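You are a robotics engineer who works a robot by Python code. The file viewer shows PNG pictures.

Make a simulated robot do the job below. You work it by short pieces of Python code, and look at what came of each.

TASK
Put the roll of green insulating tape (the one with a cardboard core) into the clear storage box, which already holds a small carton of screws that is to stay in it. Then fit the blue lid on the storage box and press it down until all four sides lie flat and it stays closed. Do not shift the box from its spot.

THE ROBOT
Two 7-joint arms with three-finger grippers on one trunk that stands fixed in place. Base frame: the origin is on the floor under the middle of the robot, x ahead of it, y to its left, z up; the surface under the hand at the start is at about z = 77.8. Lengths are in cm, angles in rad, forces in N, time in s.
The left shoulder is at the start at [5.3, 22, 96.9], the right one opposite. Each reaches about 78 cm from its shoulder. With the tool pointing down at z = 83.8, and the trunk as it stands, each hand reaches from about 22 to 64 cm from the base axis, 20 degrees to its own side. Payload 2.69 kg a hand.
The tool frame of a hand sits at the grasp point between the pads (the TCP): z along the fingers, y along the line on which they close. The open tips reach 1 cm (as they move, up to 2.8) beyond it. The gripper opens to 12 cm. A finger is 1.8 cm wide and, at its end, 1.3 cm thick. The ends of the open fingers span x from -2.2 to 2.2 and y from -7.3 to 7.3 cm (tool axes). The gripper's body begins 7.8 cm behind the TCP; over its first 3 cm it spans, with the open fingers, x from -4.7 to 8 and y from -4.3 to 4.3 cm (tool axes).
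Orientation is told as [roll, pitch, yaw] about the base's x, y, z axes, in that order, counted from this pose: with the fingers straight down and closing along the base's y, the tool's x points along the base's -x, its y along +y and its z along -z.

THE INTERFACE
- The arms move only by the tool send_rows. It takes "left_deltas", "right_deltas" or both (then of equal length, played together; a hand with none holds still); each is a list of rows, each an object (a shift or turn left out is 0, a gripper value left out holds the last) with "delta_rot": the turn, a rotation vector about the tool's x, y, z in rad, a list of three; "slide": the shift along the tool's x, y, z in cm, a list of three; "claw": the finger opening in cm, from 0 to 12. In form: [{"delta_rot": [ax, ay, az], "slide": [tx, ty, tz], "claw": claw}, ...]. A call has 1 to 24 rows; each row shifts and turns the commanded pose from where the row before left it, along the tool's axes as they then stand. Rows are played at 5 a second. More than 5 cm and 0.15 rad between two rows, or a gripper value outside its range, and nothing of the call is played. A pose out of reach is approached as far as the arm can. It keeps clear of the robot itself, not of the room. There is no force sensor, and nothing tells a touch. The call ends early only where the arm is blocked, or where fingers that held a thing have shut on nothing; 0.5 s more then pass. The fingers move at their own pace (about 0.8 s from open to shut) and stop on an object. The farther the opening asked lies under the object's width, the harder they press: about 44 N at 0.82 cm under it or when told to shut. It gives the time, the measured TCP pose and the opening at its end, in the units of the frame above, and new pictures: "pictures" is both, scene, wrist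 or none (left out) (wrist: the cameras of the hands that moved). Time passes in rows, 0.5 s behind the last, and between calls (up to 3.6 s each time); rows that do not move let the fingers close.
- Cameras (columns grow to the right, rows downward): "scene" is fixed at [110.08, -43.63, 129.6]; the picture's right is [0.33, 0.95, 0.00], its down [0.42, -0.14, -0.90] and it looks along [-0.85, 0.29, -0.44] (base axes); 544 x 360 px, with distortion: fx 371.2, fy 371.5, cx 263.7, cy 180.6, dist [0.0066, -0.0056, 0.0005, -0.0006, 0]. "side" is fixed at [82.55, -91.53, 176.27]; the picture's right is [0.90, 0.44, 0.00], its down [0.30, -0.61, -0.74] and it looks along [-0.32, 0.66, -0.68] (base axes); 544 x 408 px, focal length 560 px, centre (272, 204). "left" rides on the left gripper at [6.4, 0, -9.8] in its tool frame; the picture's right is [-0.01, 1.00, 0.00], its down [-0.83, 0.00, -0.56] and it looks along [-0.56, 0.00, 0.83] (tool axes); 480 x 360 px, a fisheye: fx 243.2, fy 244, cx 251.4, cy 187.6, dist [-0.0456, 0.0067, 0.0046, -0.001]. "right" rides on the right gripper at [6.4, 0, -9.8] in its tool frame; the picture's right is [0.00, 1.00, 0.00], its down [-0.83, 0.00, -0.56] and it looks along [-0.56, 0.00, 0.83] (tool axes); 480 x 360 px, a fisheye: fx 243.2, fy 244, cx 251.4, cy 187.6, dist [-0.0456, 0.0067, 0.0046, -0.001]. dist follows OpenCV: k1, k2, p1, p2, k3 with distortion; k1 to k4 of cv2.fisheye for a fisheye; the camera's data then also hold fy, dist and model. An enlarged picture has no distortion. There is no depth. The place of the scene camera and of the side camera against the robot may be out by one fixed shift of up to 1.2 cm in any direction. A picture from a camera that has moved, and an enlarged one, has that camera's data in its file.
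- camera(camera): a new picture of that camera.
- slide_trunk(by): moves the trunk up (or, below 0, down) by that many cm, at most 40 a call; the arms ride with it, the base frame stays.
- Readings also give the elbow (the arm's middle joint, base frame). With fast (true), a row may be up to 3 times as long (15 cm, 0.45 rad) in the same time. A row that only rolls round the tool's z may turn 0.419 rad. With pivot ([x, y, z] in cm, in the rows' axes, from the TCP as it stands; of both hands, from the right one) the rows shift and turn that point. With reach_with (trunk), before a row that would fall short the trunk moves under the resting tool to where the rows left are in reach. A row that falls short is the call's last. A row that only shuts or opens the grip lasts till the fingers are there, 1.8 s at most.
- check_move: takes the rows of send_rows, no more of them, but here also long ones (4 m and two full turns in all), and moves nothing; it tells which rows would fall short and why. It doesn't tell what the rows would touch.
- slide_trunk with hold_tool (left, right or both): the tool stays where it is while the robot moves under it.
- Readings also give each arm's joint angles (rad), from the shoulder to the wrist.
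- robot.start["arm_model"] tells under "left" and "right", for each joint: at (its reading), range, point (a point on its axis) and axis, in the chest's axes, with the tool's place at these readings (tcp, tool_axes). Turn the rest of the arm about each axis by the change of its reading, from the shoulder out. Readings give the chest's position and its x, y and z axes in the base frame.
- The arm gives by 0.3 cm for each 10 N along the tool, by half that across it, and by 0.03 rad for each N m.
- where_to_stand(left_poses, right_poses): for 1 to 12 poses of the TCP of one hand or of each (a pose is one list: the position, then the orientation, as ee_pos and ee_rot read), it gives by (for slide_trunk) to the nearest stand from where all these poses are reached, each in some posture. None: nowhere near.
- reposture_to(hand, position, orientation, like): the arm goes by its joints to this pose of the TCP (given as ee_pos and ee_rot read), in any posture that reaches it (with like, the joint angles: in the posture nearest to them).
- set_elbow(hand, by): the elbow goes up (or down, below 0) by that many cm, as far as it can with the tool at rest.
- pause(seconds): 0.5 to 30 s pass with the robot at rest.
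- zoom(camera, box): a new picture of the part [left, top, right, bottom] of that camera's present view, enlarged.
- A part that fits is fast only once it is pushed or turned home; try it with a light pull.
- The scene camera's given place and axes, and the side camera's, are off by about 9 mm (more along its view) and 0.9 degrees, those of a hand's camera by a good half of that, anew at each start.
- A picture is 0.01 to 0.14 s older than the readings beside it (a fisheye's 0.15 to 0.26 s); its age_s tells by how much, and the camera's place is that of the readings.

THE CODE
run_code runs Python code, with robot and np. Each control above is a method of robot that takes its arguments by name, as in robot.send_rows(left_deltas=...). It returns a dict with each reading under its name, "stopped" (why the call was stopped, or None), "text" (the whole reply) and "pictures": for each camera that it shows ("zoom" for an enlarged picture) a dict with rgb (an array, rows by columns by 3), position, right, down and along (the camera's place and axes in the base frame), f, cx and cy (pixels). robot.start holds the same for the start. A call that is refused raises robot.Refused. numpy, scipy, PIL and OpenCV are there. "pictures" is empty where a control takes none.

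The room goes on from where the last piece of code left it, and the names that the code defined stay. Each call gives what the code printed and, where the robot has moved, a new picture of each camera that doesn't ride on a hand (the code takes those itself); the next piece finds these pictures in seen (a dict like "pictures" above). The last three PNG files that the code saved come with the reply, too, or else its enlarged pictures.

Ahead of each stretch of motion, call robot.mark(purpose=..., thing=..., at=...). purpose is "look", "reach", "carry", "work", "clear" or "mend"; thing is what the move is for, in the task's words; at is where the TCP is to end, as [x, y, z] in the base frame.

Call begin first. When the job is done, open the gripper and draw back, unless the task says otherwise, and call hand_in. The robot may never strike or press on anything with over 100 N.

Request:
begin()

```text
The code runs in /workdir/runs/start0.
t: 0.0
left_ee_pos: [34.32, 1.05, 110.12]
left_ee_rot: [0.001, -0.002, -0.001]
left_grip_width: 12.01
left_joint angles: [2.96, 0.115, 1.501, 1.141, -0.717, -1.953, 1.166]
left_elbow: [23.06, 22.25, 120.18]
right_ee_pos: [39.85, -36.23, 110.21]
right_ee_rot: [0.0, 0.0, -0.001]
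right_grip_width: 12.01
right_joint angles: [2.96, -0.202, -1.312, 1.045, 0.747, -1.974, -0.897]
right_elbow: [23.51, -18.84, 119.77]
trunk travel left (down, up): [-34.1, 9.7]
chest position: [3.46, -0.06, 97.79]
chest axes: [[0.8926, 0.0, -0.4508], [0.0, 1.0, 0.0], [0.4508, 0.0, 0.8926]]
at 0 s; pictures: scene, side
```

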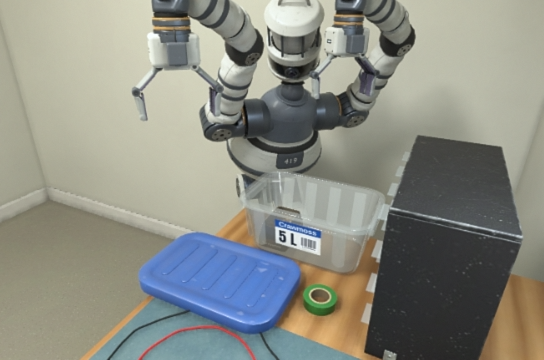

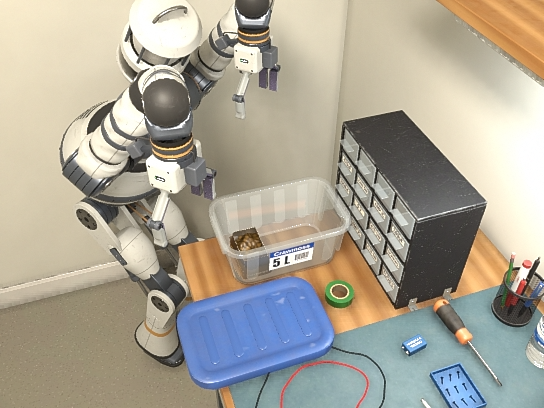

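```python
from PIL import Image
import json
print(robot.start.keys())
print(robot.start['arm_model'])
P={}
for c in ['scene','side','left','right']:
    r=robot.camera(camera=c)
    P[c]=r['pictures'][c]
    print(c,{k:v for k,v in P[c].items() if k!='rgb'})
def save(p,name,s=2):
    im=Image.fromarray(np.asarray(p['rgb']).astype(np.uint8)); im=im.resize((im.width*s,im.height*s),Image.LANCZOS); im.save(name)
save(P['left'],'l.png');save(P['right'],'r.png');save(P['side'],'s.png')
```

```text
dict_keys(['stopped', 'text', 't', 'left_ee_pos', 'left_ee_rot', 'left_grip_width', 'left_joint angles', 'left_elbow', 'right_ee_pos', 'right_ee_rot', 'right_grip_width', 'right_joint angles', 'right_elbow', 'trunk travel left (down, up)', 'chest position', 'chest axes', 'pictures', 'arm_model'])
{'left': {'at': [2.96008, 0.11537, 1.50029, 1.14197, -0.71803, -1.95233, 1.16658], 'range': [[-1.15192, 2.96706], [-0.40143, 2.56563], [-2.56563, 2.56563], [0.03491, 2.51327], [-2.86234, 2.86234], [-2.00713, 2.00713], [-3.00197, 3.00197]], 'point': [[2.0, 15.42, 0.0], [2.0, 22.02, 0.0], [3.57, 23.03, 8.54], [7.48, 22.57, 28.73], [9.18, 16.69, 35.41], [12.04, 1.1, 44.5], [14.53, 1.09, 39.6]], 'axis': [[0.0, -1.0, 0.0], [-0.9836, 0.0, 0.1806], [-0.1794, -0.1152, -0.977], [0.9796, 0.0701, -0.1881], [-0.1565, 0.8532, -0.4975], [-0.8205, -0.3927, -0.4154], [-0.452, 0.0008, 0.892]], 'slides': [False, False, False, False, False, False, False], 'tcp': [22.0, 1.08, 24.84], 'tool_axes': [[-0.892, 0.0007, -0.452], [0.001, 1.0, -0.0004], [0.452, -0.0008, -0.892]]}, 'right': {'at': [2.96008, -0.20263, -1.31336, 1.0451, 0.74787, -1.97397, -0.8964], 'range': [[-1.15192, 2.96706], [-0.40143, 2.56563], [-2.56563, 2.56563], [0.03491, 2.51327], [-2.86234, 2.86234], [-2.00713, 2.00713], [-3.00197, 3.00197]], 'point':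 [[2.0, -15.42, 0.0], [2.0, -22.02, 0.0], [3.55, -20.26, 8.42], [7.96, -18.84, 28.47], [10.88, -23.18, 35.86], [17.02, -36.31, 47.0], [19.5, -36.31, 42.09]], 'axis': [[0.0, -1.0, 0.0], [0.9836, 0.0, -0.1806], [0.1769, 0.2013, 0.9634], [0.9419, 0.2495, -0.2251], [0.3359, -0.7183, 0.6093], [-0.6971, -0.6246, -0.3521], [0.4509, -0.0001, -0.8926]], 'slides': [False, False, False, False, False, False, False], 'tcp': [26.95, -36.31, 27.32], 'tool_axes': [[-0.8926, -0.0002, -0.4509], [-0.0001, 1.0, -0.0002], [0.4509, -0.0001, -0.8926]]}}
scene {'position': array([110.08, -43.63, 129.6 ]), 'right': array([0.3258, 0.9454, 0.    ]), 'down': array([ 0.4187, -0.1443, -0.8966]), 'along': array([-0.8477,  0.2921, -0.4429]), 'f': 371.2, 'cx': 263.7, 'cy': 180.6, 'fy': 371.5, 'dist': array([ 0.0066, -0.0056,  0.0005, -0.0006,  0.    ]), 'model': 'radial', 'age_s': 0.097}
side {'position': array([ 82.55, -91.53, 176.27]), 'right': array([0.8994, 0.4371, 0.    ]), 'down': array([ 0.2958, -0.6085, -0.7363]), 'along': array([-0.3219,  0.6623, -0.6766]), 'f': 560.5, 'cx': 272.0, 'cy': 204.0, 'age_s': 0.103}
left {'position': array([ 27.91,   1.06, 119.84]), 'right': array([ 0.0051,  1.    , -0.0013]), 'down': array([ 0.8308, -0.0036,  0.5565]), 'along': array([ 0.5565, -0.0039, -0.8308]), 'f': 243.2, 'cx': 251.4, 'cy': 187.6, 'fy': 244.0, 'dist': array([-0.0456,  0.0067,  0.0046, -0.001 ]), 'model': 'fisheye', 'age_s': 0.204}
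right {'position': array([ 33.57, -36.31, 119.96]), 'right': array([-4.3e-03,  1.0e+00,  6.0e-04]), 'down': array([0.8312, 0.0033, 0.556 ]), 'along': array([ 0.556 ,  0.0027, -0.8312]), 'f': 243.2, 'cx': 251.4, 'cy': 187.6, 'fy': 244.0, 'dist': array([-0.0456,  0.0067,  0.0046, -0.001 ]), 'model': 'fisheye', 'age_s': 0.18}
at 0 s; pictures: l.png, r.png, s.png
```

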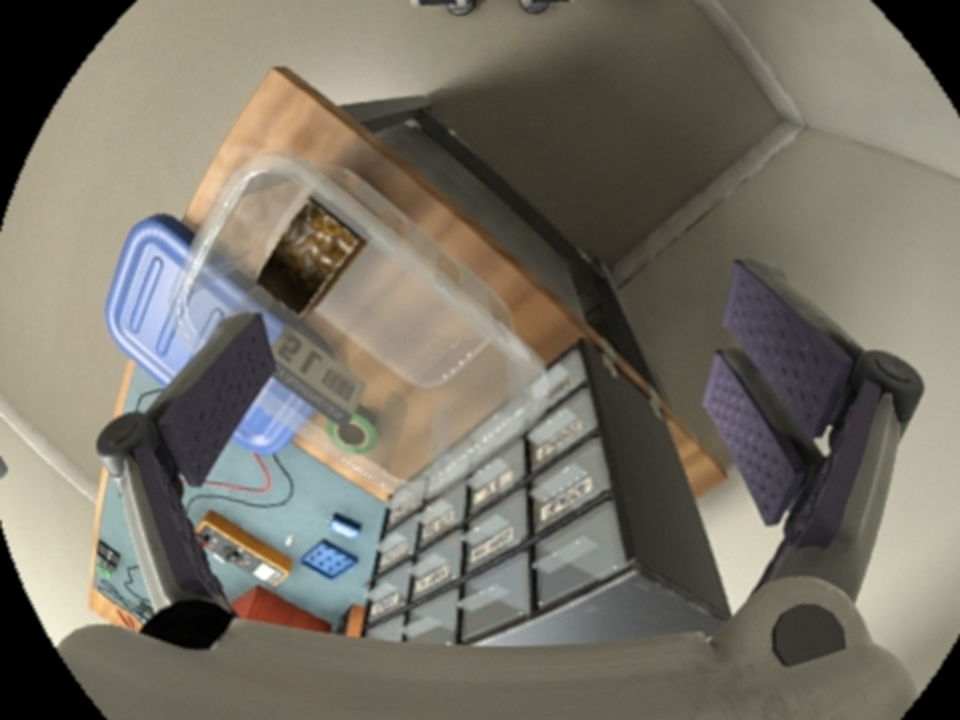

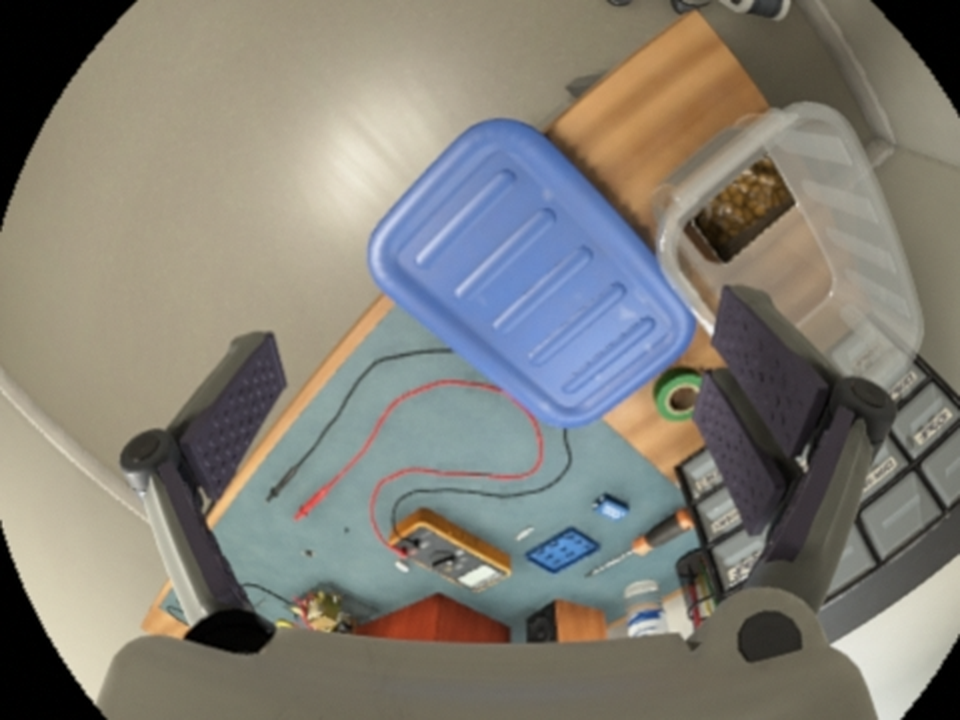

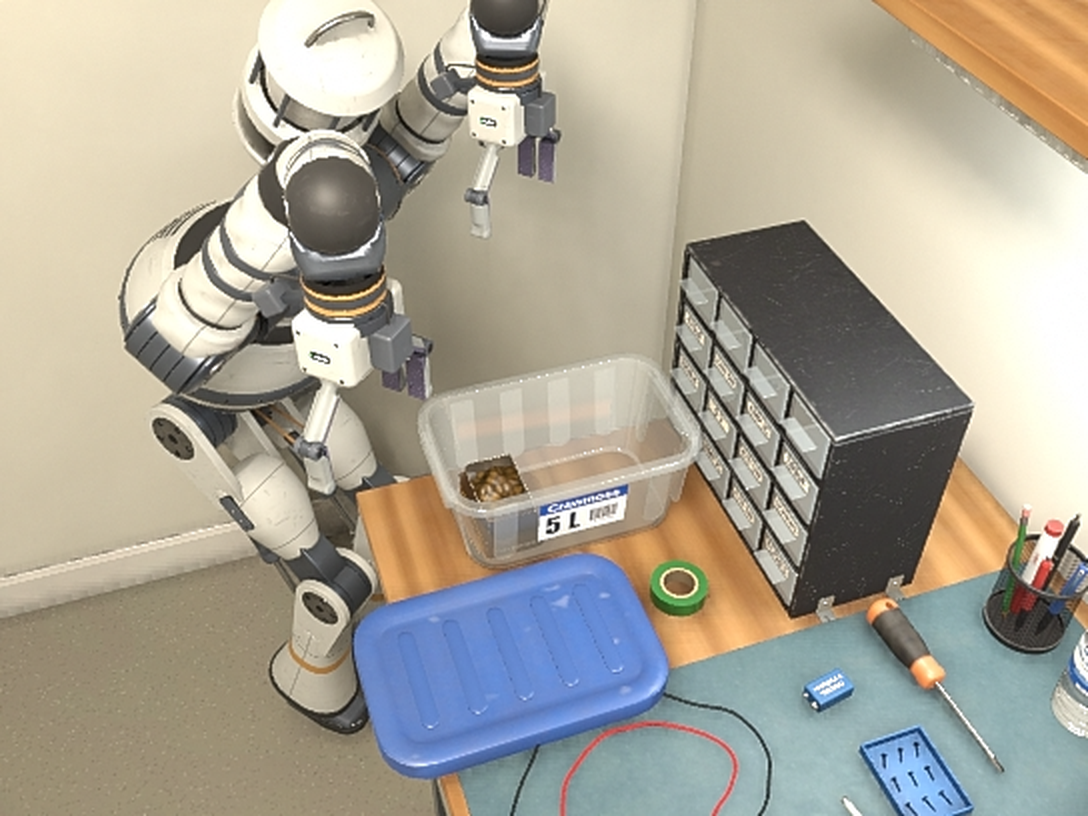

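```python
Z={}
def zoom(c,box,name):
    r=robot.zoom(camera=c,box=box); p=r['pictures']['zoom']; Z[name]=p
    Image.fromarray(np.asarray(p['rgb']).astype(np.uint8)).save(name+'.png')
    print(name,p['rgb'].shape,{k:v for k,v in p.items() if k!='rgb'})
    return p
zoom('side',[165,260,345,400],'side_lid')
zoom('side',[195,165,365,295],'side_box')
zoom('scene',[125,215,315,345],'sc_lid')
```

```text
side_lid (408, 544, 3) {'position': array([ 82.55, -91.53, 176.27]), 'right': array([0.8994, 0.4371, 0.    ]), 'down': array([ 0.2958, -0.6085, -0.7363]), 'along': array([-0.3219,  0.6623, -0.6766]), 'f': 1633.4, 'cx': 321.5, 'cy': -163.2, 'age_s': 0.103}
side_box (408, 544, 3) {'position': array([ 82.55, -91.53, 176.27]), 'right': array([0.8994, 0.4371, 0.    ]), 'down': array([ 0.2958, -0.6085, -0.7363]), 'along': array([-0.3219,  0.6623, -0.6766]), 'f': 1759.1, 'cx': 246.9, 'cy': 122.4, 'age_s': 0.103}
sc_lid (358, 544, 3) {'position': array([110.08, -43.63, 129.6 ]), 'right': array([0.3258, 0.9454, 0.    ]), 'down': array([ 0.4187, -0.1443, -0.8966]), 'along': array([-0.8477,  0.2921, -0.4429]), 'f': 1025.5, 'cx': 392.4, 'cy': -94.7, 'age_s': 0.097}
at 0 s; pictures: side_lid.png, side_box.png, sc_lid.png
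```

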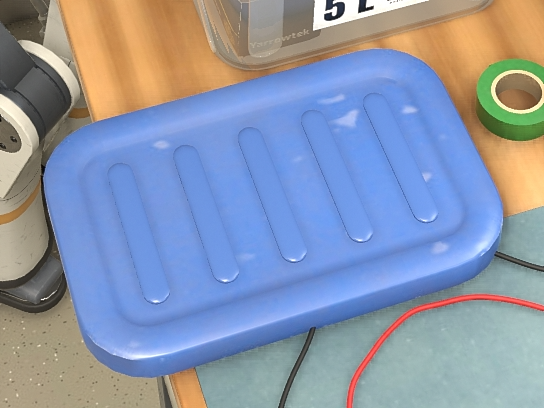

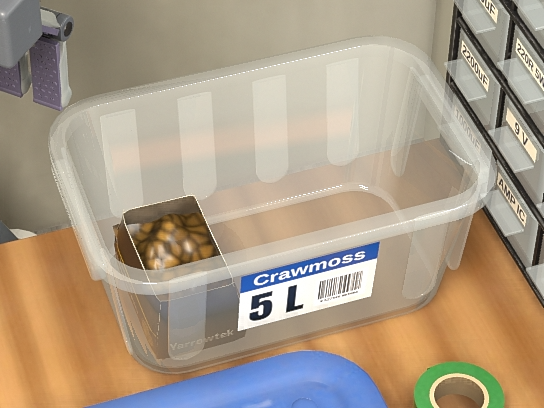

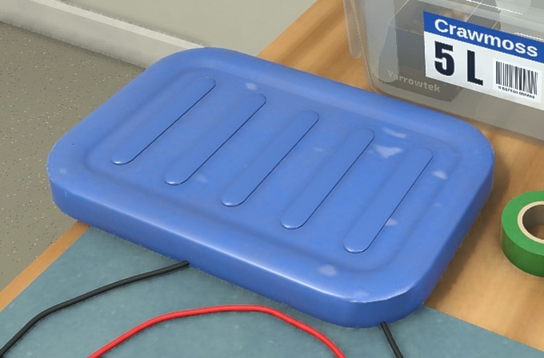

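```python
zoom('scene',[225,160,405,290],'sc_box')
zoom('scene',[285,270,355,330],'sc_tape')
zoom('side',[305,265,375,325],'side_tape')
```

```text
sc_box (358, 544, 3) {'position': array([110.08, -43.63, 129.6 ]), 'right': array([0.3258, 0.9454, 0.    ]), 'down': array([ 0.4187, -0.1443, -0.8966]), 'along': array([-0.8477,  0.2921, -0.4429]), 'f': 1024.9, 'cx': 130.2, 'cy': 56.8, 'age_s': 0.097}
sc_tape (358, 544, 3) {'position': array([110.08, -43.63, 129.6 ]), 'right': array([0.3258, 0.9454, 0.    ]), 'down': array([ 0.4187, -0.1443, -0.8966]), 'along': array([-0.8477,  0.2921, -0.4429]), 'f': 2222.5, 'cx': -65.1, 'cy': -534.2, 'age_s': 0.097}
side_tape (408, 544, 3) {'position': array([ 82.55, -91.53, 176.27]), 'right': array([0.8994, 0.4371, 0.    ]), 'down': array([ 0.2958, -0.6085, -0.7363]), 'along': array([-0.3219,  0.6623, -0.6766]), 'f': 3811.3, 'cx': -190.4, 'cy': -414.8, 'age_s': 0.103}
at 0 s; pictures: sc_box.png, sc_tape.png, side_tape.png
```

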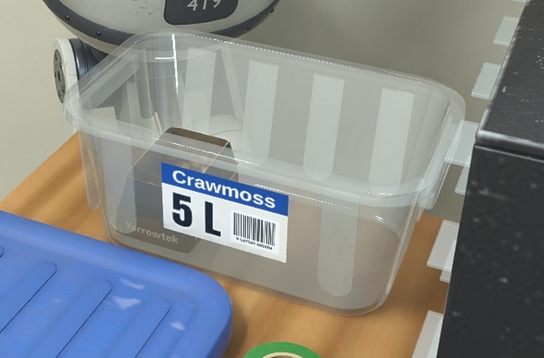

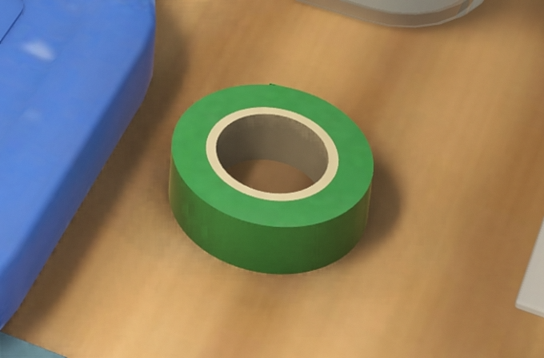

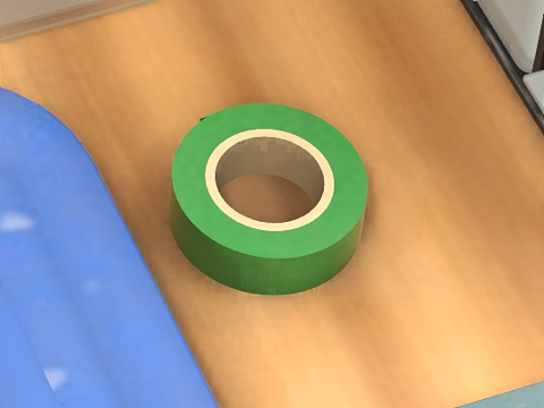

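```python
zoom('right',[170,50,390,220],'r_lid')
zoom('right',[300,35,480,200],'r_box')
zoom('left',[60,60,300,260],'l_box')
for n in ['r_lid','r_box','l_box']: save(Z[n],n+'.png',2)
```

```text
r_lid (480, 480, 3) {'position': array([ 33.57, -36.31, 119.96]), 'right': array([-4.3e-03,  1.0e+00,  6.0e-04]), 'down': array([0.8312, 0.0033, 0.556 ]), 'along': array([ 0.556 ,  0.0027, -0.8312]), 'f': 410.2, 'cx': 165.1, 'cy': 364.2, 'age_s': 0.18}
r_box (480, 480, 3) {'position': array([ 33.57, -36.31, 119.96]), 'right': array([-4.3e-03,  1.0e+00,  6.0e-04]), 'down': array([0.8312, 0.0033, 0.556 ]), 'along': array([ 0.556 ,  0.0027, -0.8312]), 'f': 215.8, 'cx': 17.0, 'cy': 462.6, 'age_s': 0.18}
l_box (480, 480, 3) {'position': array([ 27.91,   1.06, 119.84]), 'right': array([ 0.0051,  1.    , -0.0013]), 'down': array([ 0.8308, -0.0036,  0.5565]), 'along': array([ 0.5565, -0.0039, -0.8308]), 'f': 327.6, 'cx': 405.2, 'cy': 306.6, 'age_s': 0.204}
at 0 s; pictures: r_lid.png, r_box.png, l_box.png
```

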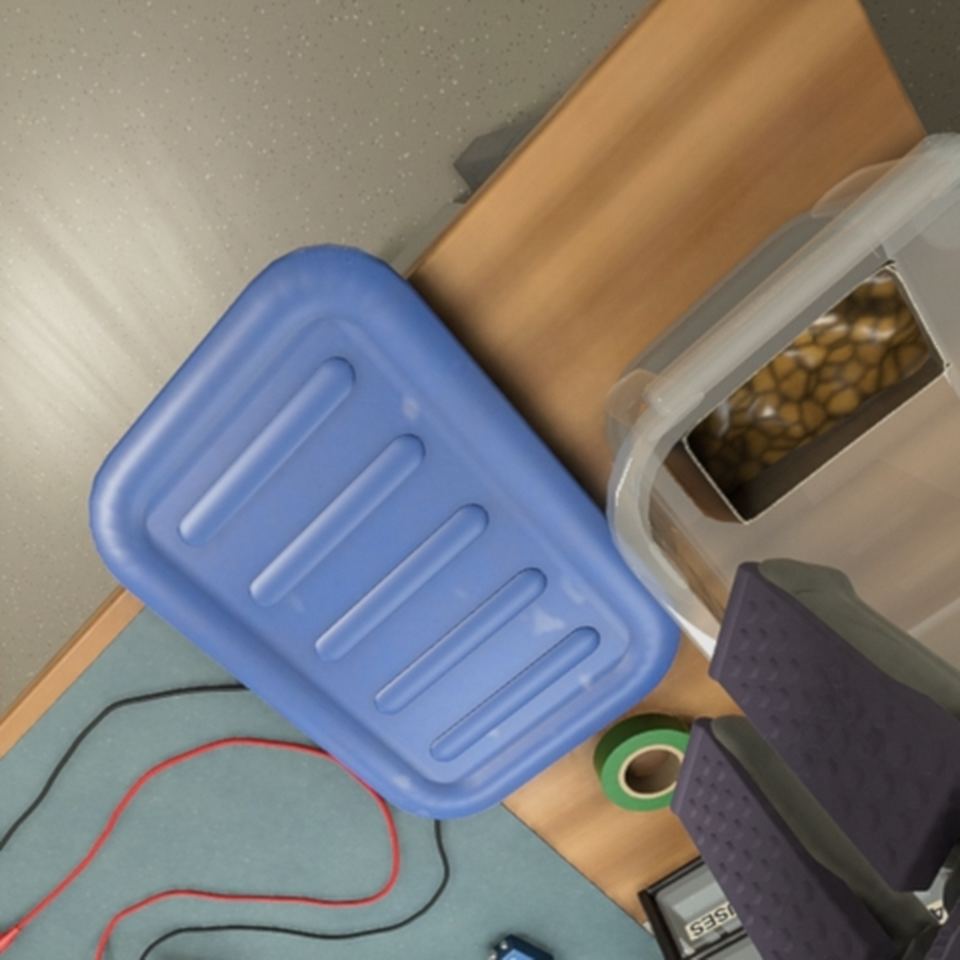

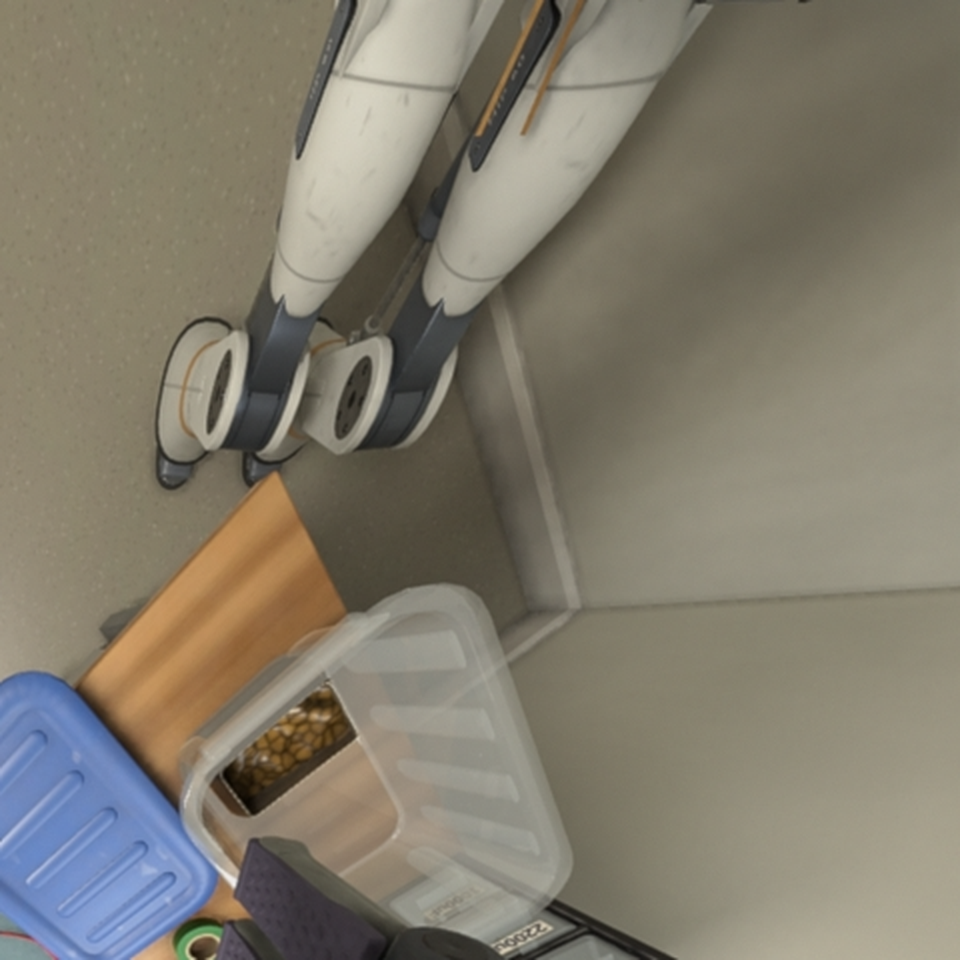

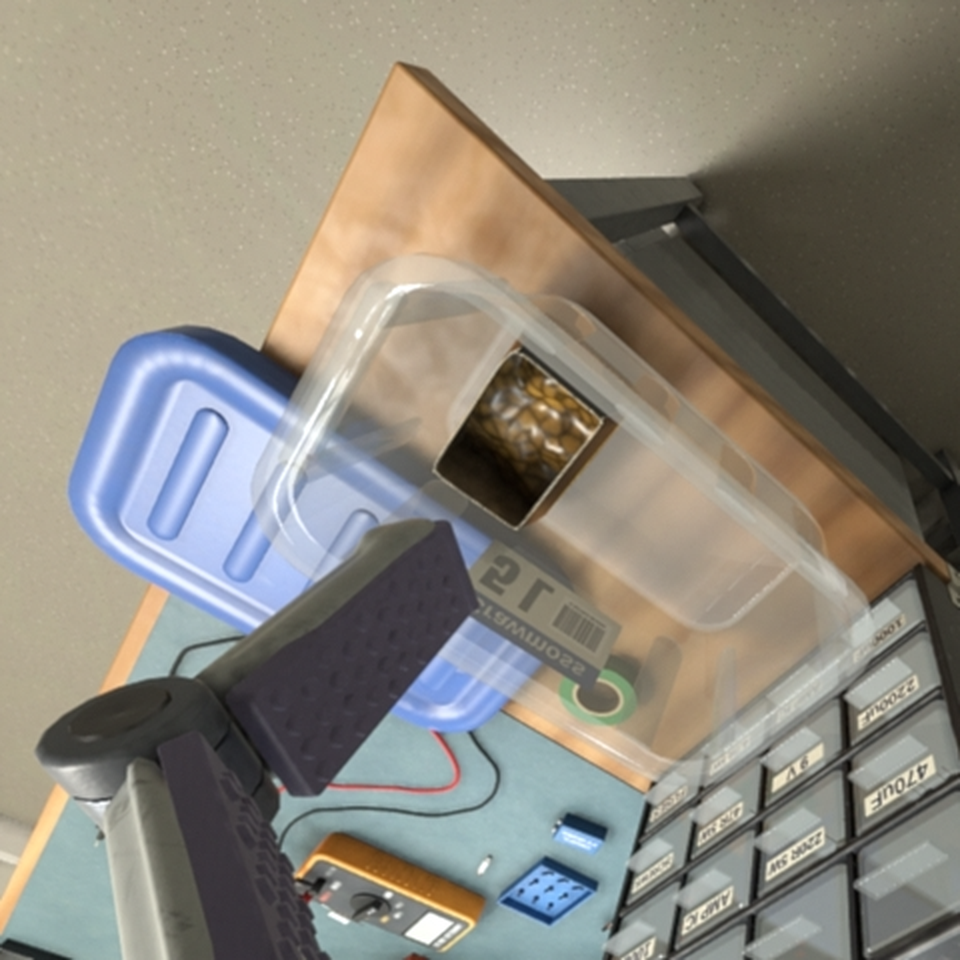

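```python
import cv2
from scipy.spatial.transform import Rotation as Rot
from scipy.optimize import least_squares
def Rm(p): 
    M=np.stack([p['right'],p['down'],p['along']],1).astype(float)
    u,s,vt=np.linalg.svd(M); return u@vt
def ray(p,u,v):
    fy=p.get('fy',p['f'])
    x=(u-p['cx'])/p['f']; y=(v-p['cy'])/fy
    if p.get('model')=='fisheye':
        td=np.hypot(x,y); k=p['dist']; t=td
        for _ in range(20): t=td/(1+k[0]*t**2+k[1]*t**4+k[2]*t**6+k[3]*t**8)
        d=np.array([np.sin(t)*x/td,np.sin(t)*y/td,np.cos(t)])
    else: d=np.array([x,y,1.])
    d=Rm(p)@d; return np.array(p['position'],float),d/np.linalg.norm(d)
def proj(p,X):
    X=np.atleast_2d(X); c=(X-p['position'])@Rm(p); fy=p.get('fy',p['f'])
    if p.get('model')=='fisheye':
        r=np.hypot(c[:,0],c[:,1]); t=np.arctan2(r,c[:,2]); k=p['dist']
        td=t*(1+k[0]*t**2+k[1]*t**4+k[2]*t**6+k[3]*t**8)
        x=c[:,0]/r*td; y=c[:,1]/r*td
    else: x=c[:,0]/c[:,2]; y=c[:,1]/c[:,2]
    return np.stack([x*p['f']+p['cx'],y*fy+p['cy']],1)
def onz(p,u,v,z):
    o,d=ray(p,u,v); return o+d*(z-o[2])/d[2]
def tri(obs):
    A=np.zeros((3,3));b=np.zeros(3)
    rs=[ray(*o) for o in obs]
    for o,d in rs:
        M=np.eye(3)-np.outer(d,d);A+=M;b+=M@o
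    X=np.linalg.solve(A,b)
    return X,[round(float(np.linalg.norm(np.cross(X-o,d))),2) for o,d in rs]
np.set_printoptions(precision=2,suppress=True,linewidth=150)
F={
'cartA':[('side_box',123,211),('r_lid',893/2,262/2),('l_box',519/2,346/2)],
'cartB':[('side_box',194,195),('r_lid',948/2,366/2),('l_box',609/2,417/2)],
'cartC':[('r_lid',745/2,522/2),('l_box',518/2,528/2)],
'cartD':[('r_lid',684/2,440/2),('l_box',434/2,470/2)],
'tab':[('r_box',276/2,471/2),('l_box',398/2,63/2),('side',357/2,492/2)],
'tape':[('sc_tape',272,154),('side_tape',270,180),('r_lid',657/2,773/2),('l_box',598/2,697/2)],
'spot1':[('side_lid',161,145),('sc_lid',251,86),('r_lid',410/2,406/2)],
'spot2':[('side_lid',348,119),('sc_lid',386,151),('r_lid',547/2,624/2)],
'spot3':[('side_lid',440,247),('sc_lid',328,270),('r_lid',401/2,780/2)],
}
Z.update(P)
for k,o in F.items(): print(k,tri([(Z[n],u,v) for n,u,v in o]))
zoom('side',[380,280,544,408],'side_misc')
zoom('right',[230,215,370,320],'r_misc'); save(Z['r_misc'],'r_misc.png',2)
zoom('left',[130,225,230,310],'l_misc'); save(Z['l_misc'],'l_misc.png',2); save(Z['side_misc'],'side_misc.png',2)
```

```text
cartA (array([ 35.41, -14.38,  84.16]), [0.6, 0.8, 0.38])
cartB (array([ 39.18, -10.46,  83.9 ]), [0.59, 0.8, 0.38])
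cartC (array([ 46.32, -17.2 ,  83.23]), [0.28, 0.28])
cartD (array([ 42.5 , -21.02,  83.49]), [0.36, 0.36])
tab (array([ 23.39, -19.38,  78.54]), [0.89, 0.35, 0.78])
tape (array([ 62.99, -16.29,  79.8 ]), [0.65, 0.8, 0.52, 0.16])
spot1 (array([ 41.78, -32.42,  80.22]), [0.9, 0.6, 0.48])
spot2 (array([ 52.88, -24.53,  80.28]), [0.89, 0.67, 0.42])
spot3 (array([ 63.1 , -31.84,  80.75]), [0.77, 0.63, 0.34])
side_misc (408, 544, 3) {'position': array([ 82.55, -91.53, 176.27]), 'right': array([0.9 , 0.44, 0.  ]), 'down': array([ 0.3 , -0.61, -0.74]), 'along': array([-0.32,  0.66, -0.68]), 'f': 1786.5, 'cx': -323.0, 'cy': -242.2, 'age_s': 0.103}
r_misc (480, 480, 3) {'position': array([ 33.57, -36.31, 119.96]), 'right': array([-0.,  1.,  0.]), 'down': array([0.83, 0.  , 0.56]), 'along': array([ 0.56,  0.  , -0.83]), 'f': 669.1, 'cx': 66.4, 'cy': -28.3, 'age_s': 0.18}
l_misc (480, 480, 3) {'position': array([ 27.91,   1.06, 119.84]), 'right': array([ 0.01,  1.  , -0.  ]), 'down': array([ 0.83, -0.  ,  0.56]), 'along': array([ 0.56, -0.  , -0.83]), 'f': 899.9, 'cx': 559.9, 'cy': -111.6, 'age_s': 0.204}
at 0 s; pictures: r_misc.png, l_misc.png, side_misc.png
```

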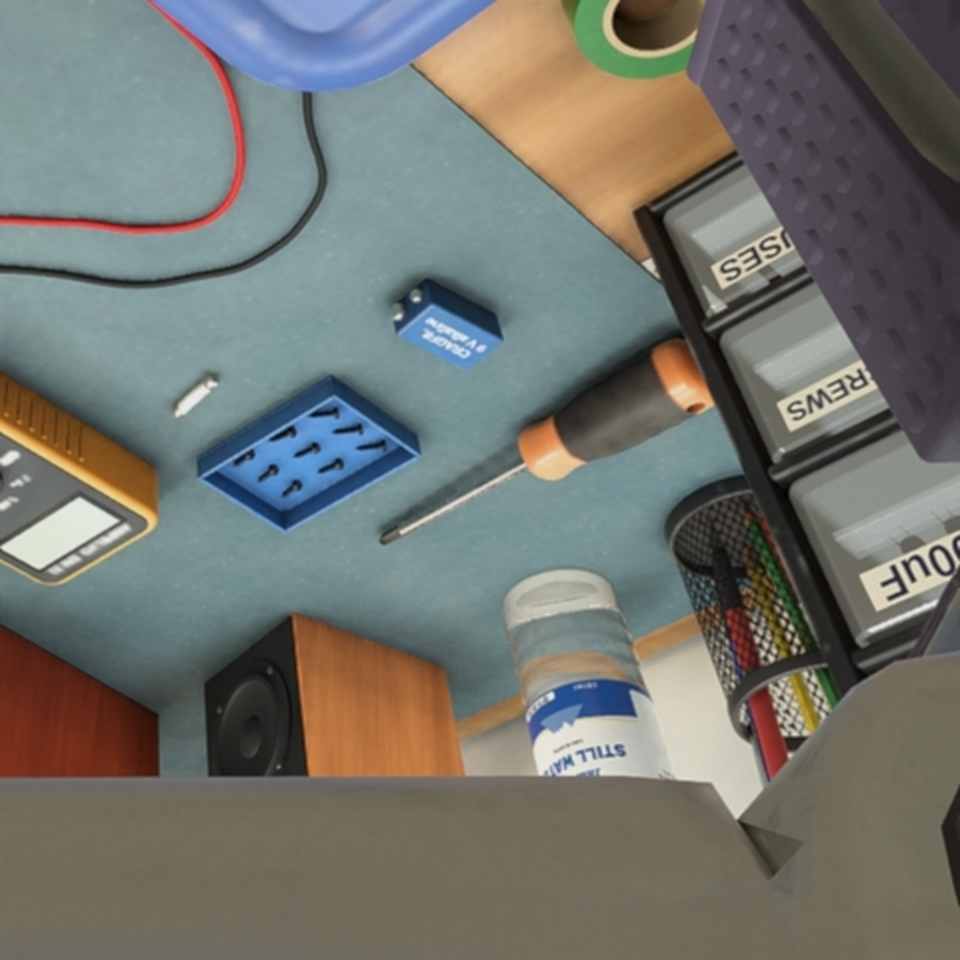

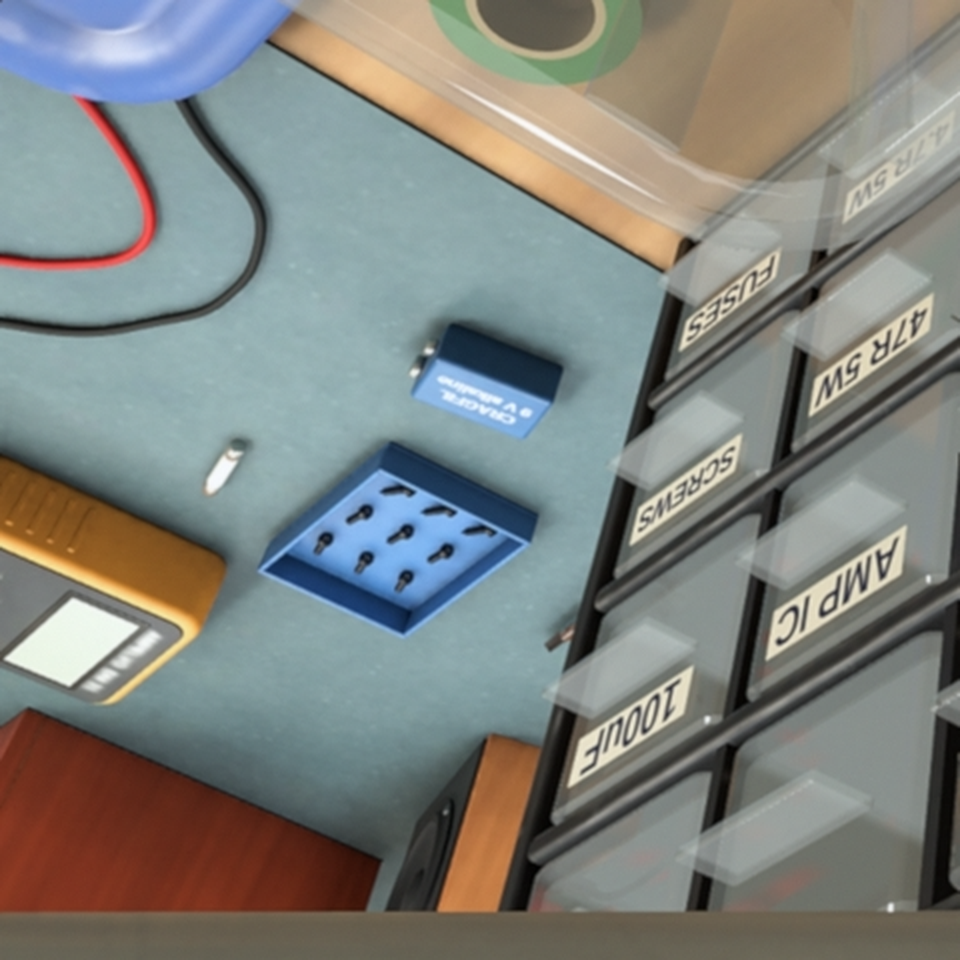

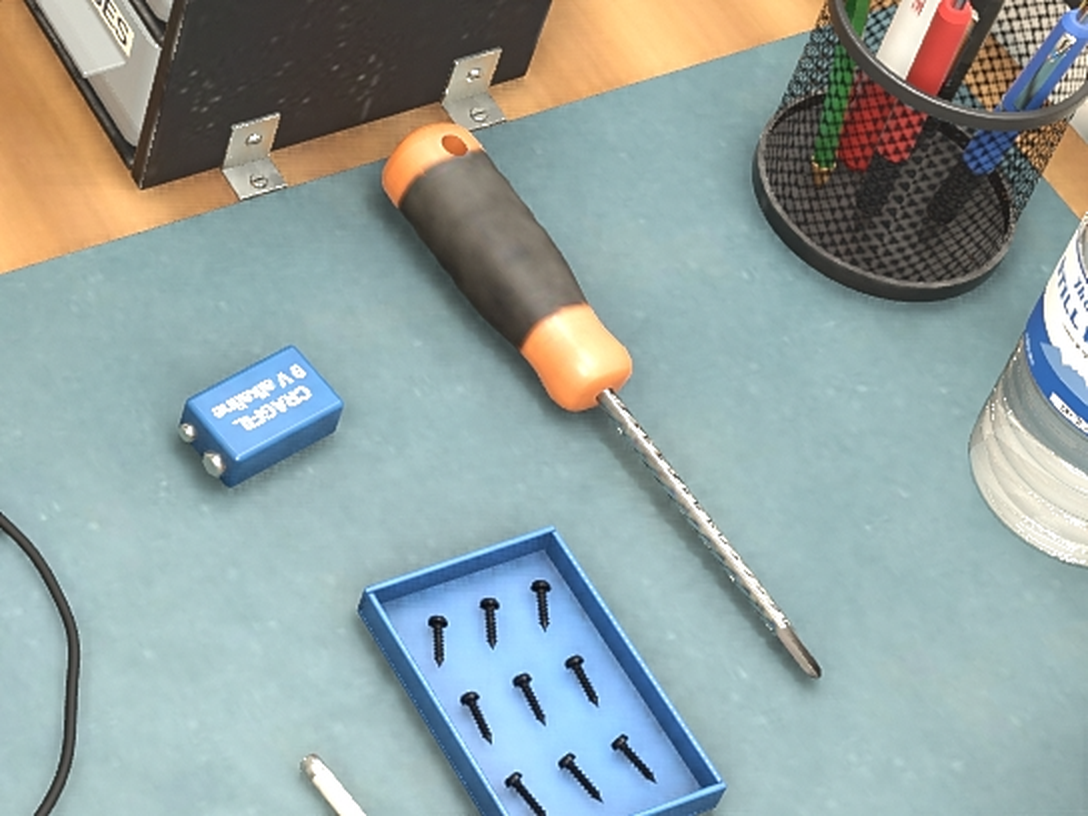

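```python
zoom('side',[125,130,245,255],'side_rg'); save(Z['side_rg'],'side_rg.png',2)
zoom('scene',[115,10,265,135],'sc_rg'); save(Z['sc_rg'],'sc_rg.png',2)
zoom('side',[320,95,500,320],'side_cab'); save(Z['side_cab'],'side_cab.png',2)
```

```text
side_rg (408, 544, 3) {'position': array([ 82.55, -91.53, 176.27]), 'right': array([0.9 , 0.44, 0.  ]), 'down': array([ 0.3 , -0.61, -0.74]), 'along': array([-0.32,  0.66, -0.68]), 'f': 1829.4, 'cx': 556.0, 'cy': 241.5, 'age_s': 0.103}
sc_rg (358, 544, 3) {'position': array([110.08, -43.63, 129.6 ]), 'right': array([0.33, 0.95, 0.  ]), 'down': array([ 0.42, -0.14, -0.9 ]), 'along': array([-0.85,  0.29, -0.44]), 'f': 1065.2, 'cx': 483.0, 'cy': 488.9, 'age_s': 0.097}
side_cab (408, 544, 3) {'position': array([ 82.55, -91.53, 176.27]), 'right': array([0.9 , 0.44, 0.  ]), 'down': array([ 0.3 , -0.61, -0.74]), 'along': array([-0.32,  0.66, -0.68]), 'f': 1016.3, 'cx': 50.8, 'cy': 197.7, 'age_s': 0.103}
at 0 s; pictures: side_rg.png, sc_rg.png, side_cab.png
```

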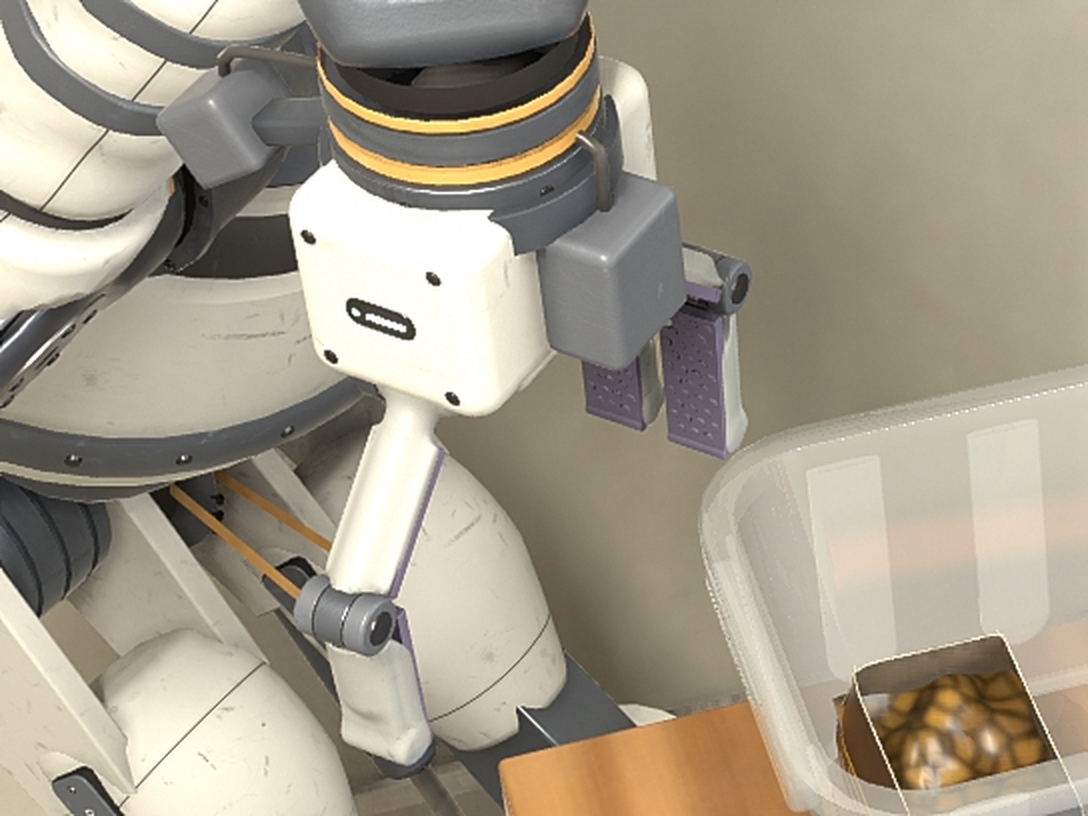

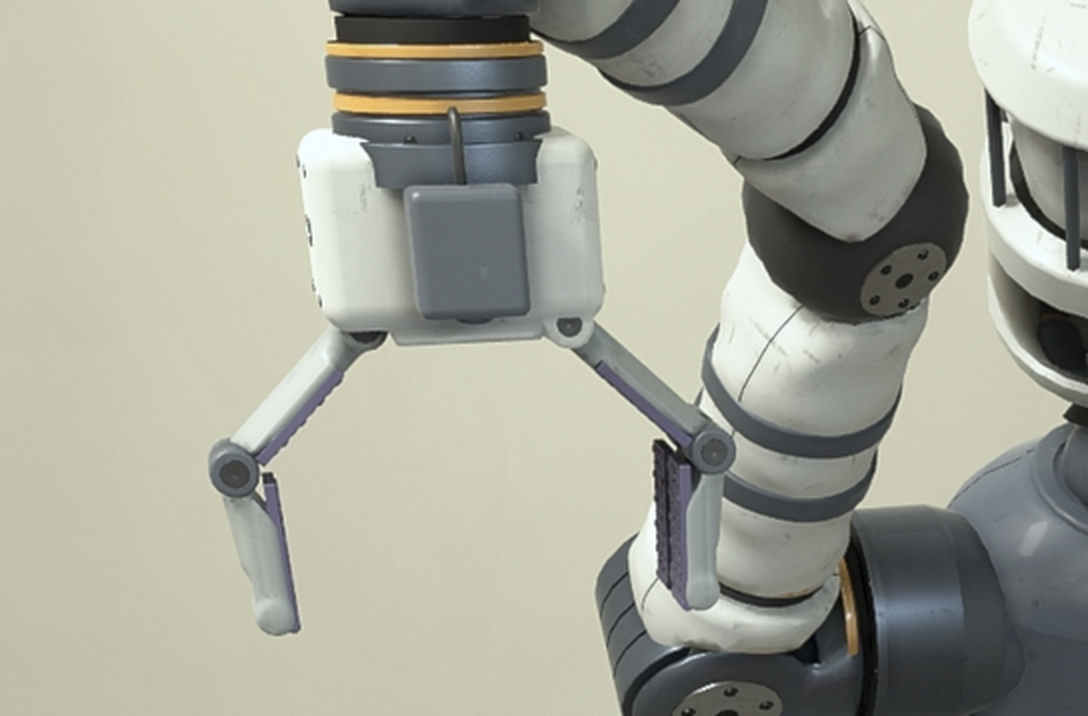

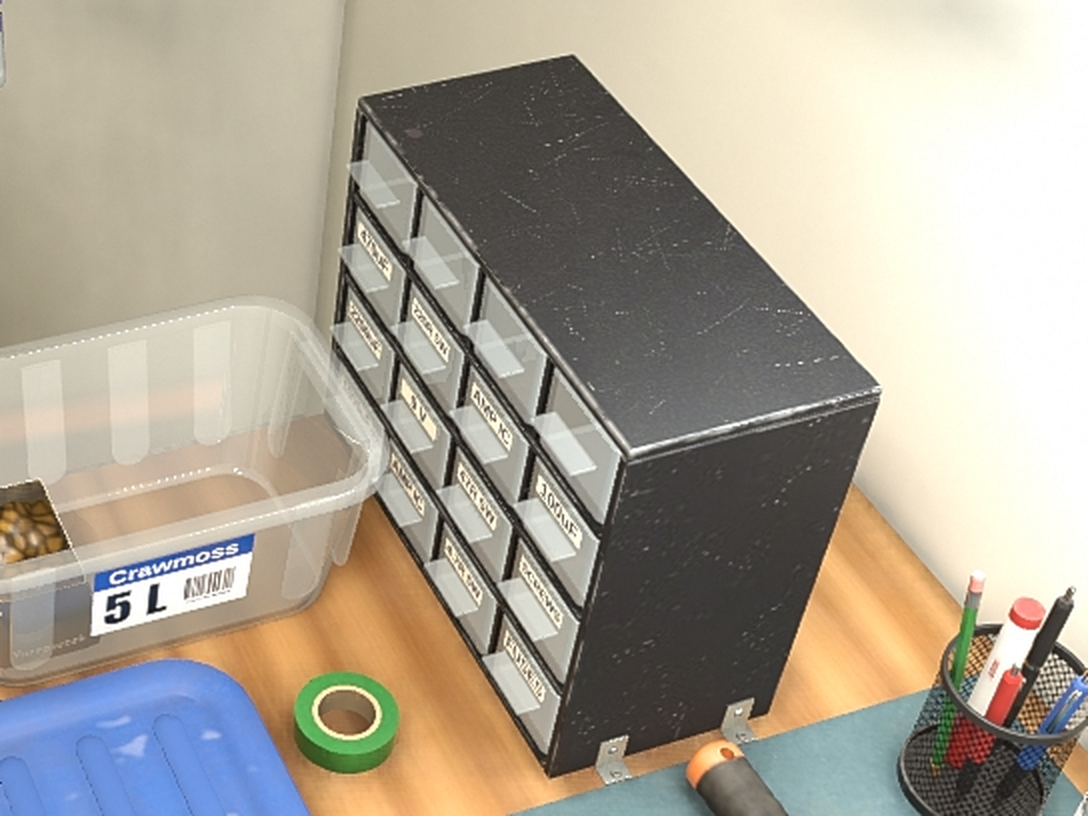

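```python
zoom('side',[205,25,310,130],'side_lg'); save(Z['side_lg'],'side_lg.png',2)
zoom('scene',[290,10,400,110],'sc_lg'); save(Z['sc_lg'],'sc_lg.png',2)
zoom('scene',[340,125,544,360],'sc_cab'); save(Z['sc_cab'],'sc_cab.png',2)
```

```text
side_lg (408, 544, 3) {'position': array([ 82.55, -91.53, 176.27]), 'right': array([0.9 , 0.44, 0.  ]), 'down': array([ 0.3 , -0.61, -0.74]), 'along': array([-0.32,  0.66, -0.68]), 'f': 2177.9, 'cx': 328.3, 'cy': 695.5, 'age_s': 0.103}
sc_lg (358, 544, 3) {'position': array([110.08, -43.63, 129.6 ]), 'right': array([0.33, 0.95, 0.  ]), 'down': array([ 0.42, -0.14, -0.9 ]), 'along': array([-0.85,  0.29, -0.44]), 'f': 1332.0, 'cx': -19.9, 'cy': 611.4, 'age_s': 0.097}
sc_cab (358, 544, 3) {'position': array([110.08, -43.63, 129.6 ]), 'right': array([0.33, 0.95, 0.  ]), 'down': array([ 0.42, -0.14, -0.9 ]), 'along': array([-0.85,  0.29, -0.44]), 'f': 567.3, 'cx': 110.7, 'cy': 84.9, 'age_s': 0.097}
at 0 s; pictures: side_lg.png, sc_lg.png, sc_cab.png
```

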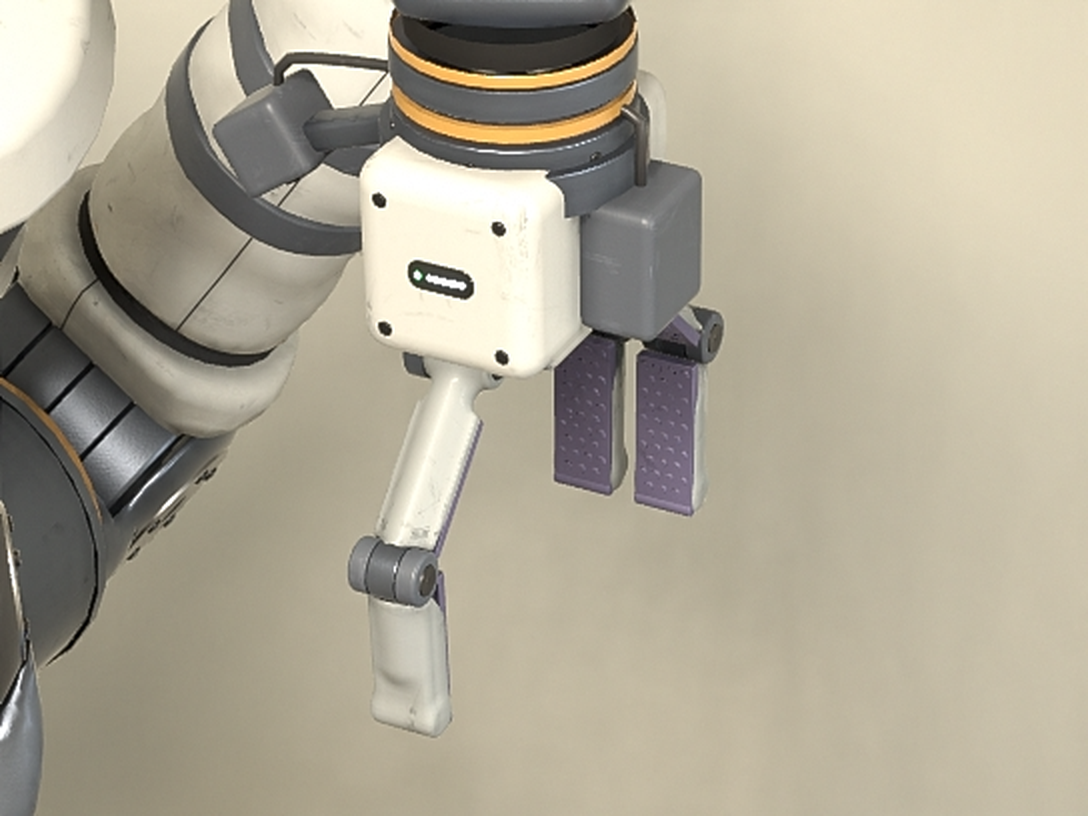

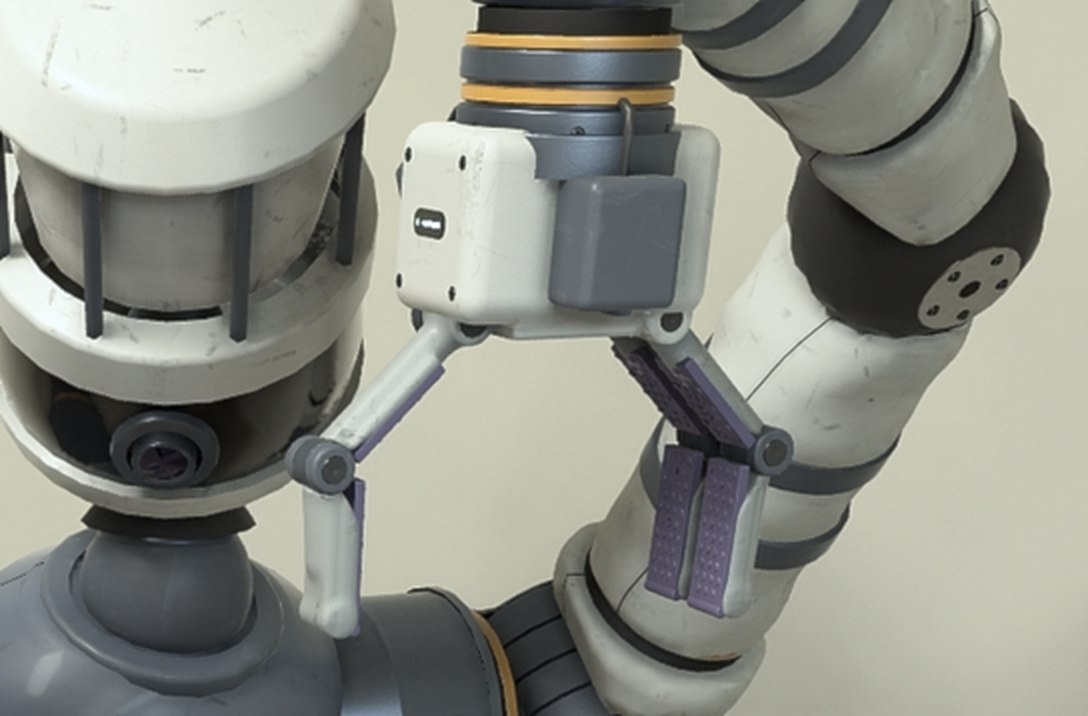

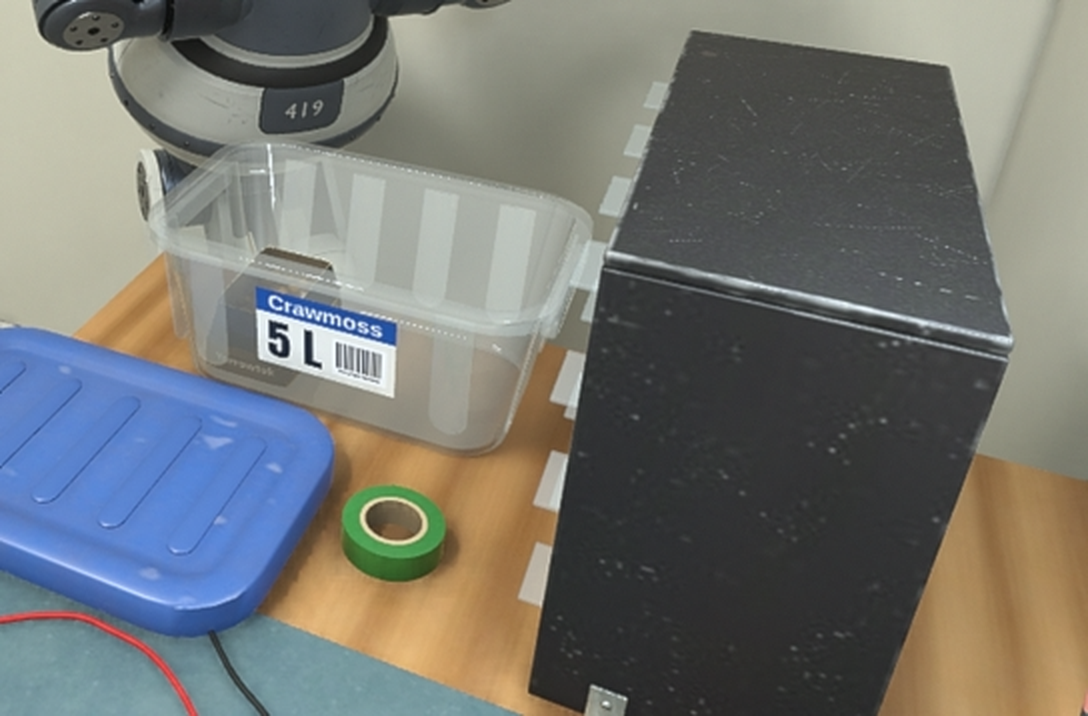

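```python
def cat(names,out,s=2):
    ims=[Image.fromarray(np.asarray(Z[n]['rgb']).astype(np.uint8)) for n in names]
    W=sum(i.width for i in ims);H=max(i.height for i in ims)
    o=Image.new('RGB',(W,H));x=0
    for i in ims:o.paste(i,(x,0));x+=i.width
    o.resize((int(W*s),int(H*s)),Image.LANCZOS).save(out)
zoom('right',[50,150,160,260],'r_f1');zoom('right',[330,130,460,270],'r_f2')
zoom('left',[40,140,160,260],'l_f1');zoom('left',[340,120,470,270],'l_f2')
cat(['r_f1','r_f2'],'rf.png',1.5);cat(['l_f1','l_f2'],'lf.png',1.5)
zoom('left',[200,150,380,330],'l_cab');save(Z['l_cab'],'l_cab.png',2)
```

```text
r_f1 (480, 480, 3) {'position': array([ 33.57, -36.31, 119.96]), 'right': array([-0.,  1.,  0.]), 'down': array([0.83, 0.  , 0.56]), 'along': array([ 0.56,  0.  , -0.83]), 'f': 594.8, 'cx': 716.5, 'cy': 175.5, 'age_s': 0.18}
r_f2 (480, 480, 3) {'position': array([ 33.57, -36.31, 119.96]), 'right': array([-0.,  1.,  0.]), 'down': array([0.83, 0.  , 0.56]), 'along': array([ 0.56,  0.  , -0.83]), 'f': 493.2, 'cx': -166.5, 'cy': 198.2, 'age_s': 0.18}
l_f1 (480, 480, 3) {'position': array([ 27.91,   1.06, 119.84]), 'right': array([ 0.01,  1.  , -0.  ]), 'down': array([ 0.83, -0.  ,  0.56]), 'along': array([ 0.56, -0.  , -0.83]), 'f': 519.1, 'cx': 686.4, 'cy': 197.2, 'age_s': 0.204}
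l_f2 (480, 480, 3) {'position': array([ 27.91,   1.06, 119.84]), 'right': array([ 0.01,  1.  , -0.  ]), 'down': array([ 0.83, -0.  ,  0.56]), 'along': array([ 0.56, -0.  , -0.83]), 'f': 453.7, 'cx': -174.5, 'cy': 215.3, 'age_s': 0.204}
l_cab (480, 480, 3) {'position': array([ 27.91,   1.06, 119.84]), 'right': array([ 0.01,  1.  , -0.  ]), 'down': array([ 0.83, -0.  ,  0.56]), 'along': array([ 0.56, -0.  , -0.83]), 'f': 504.3, 'cx': 125.3, 'cy': 88.2, 'age_s': 0.204}
at 0 s; pictures: rf.png, lf.png, l_cab.png
```

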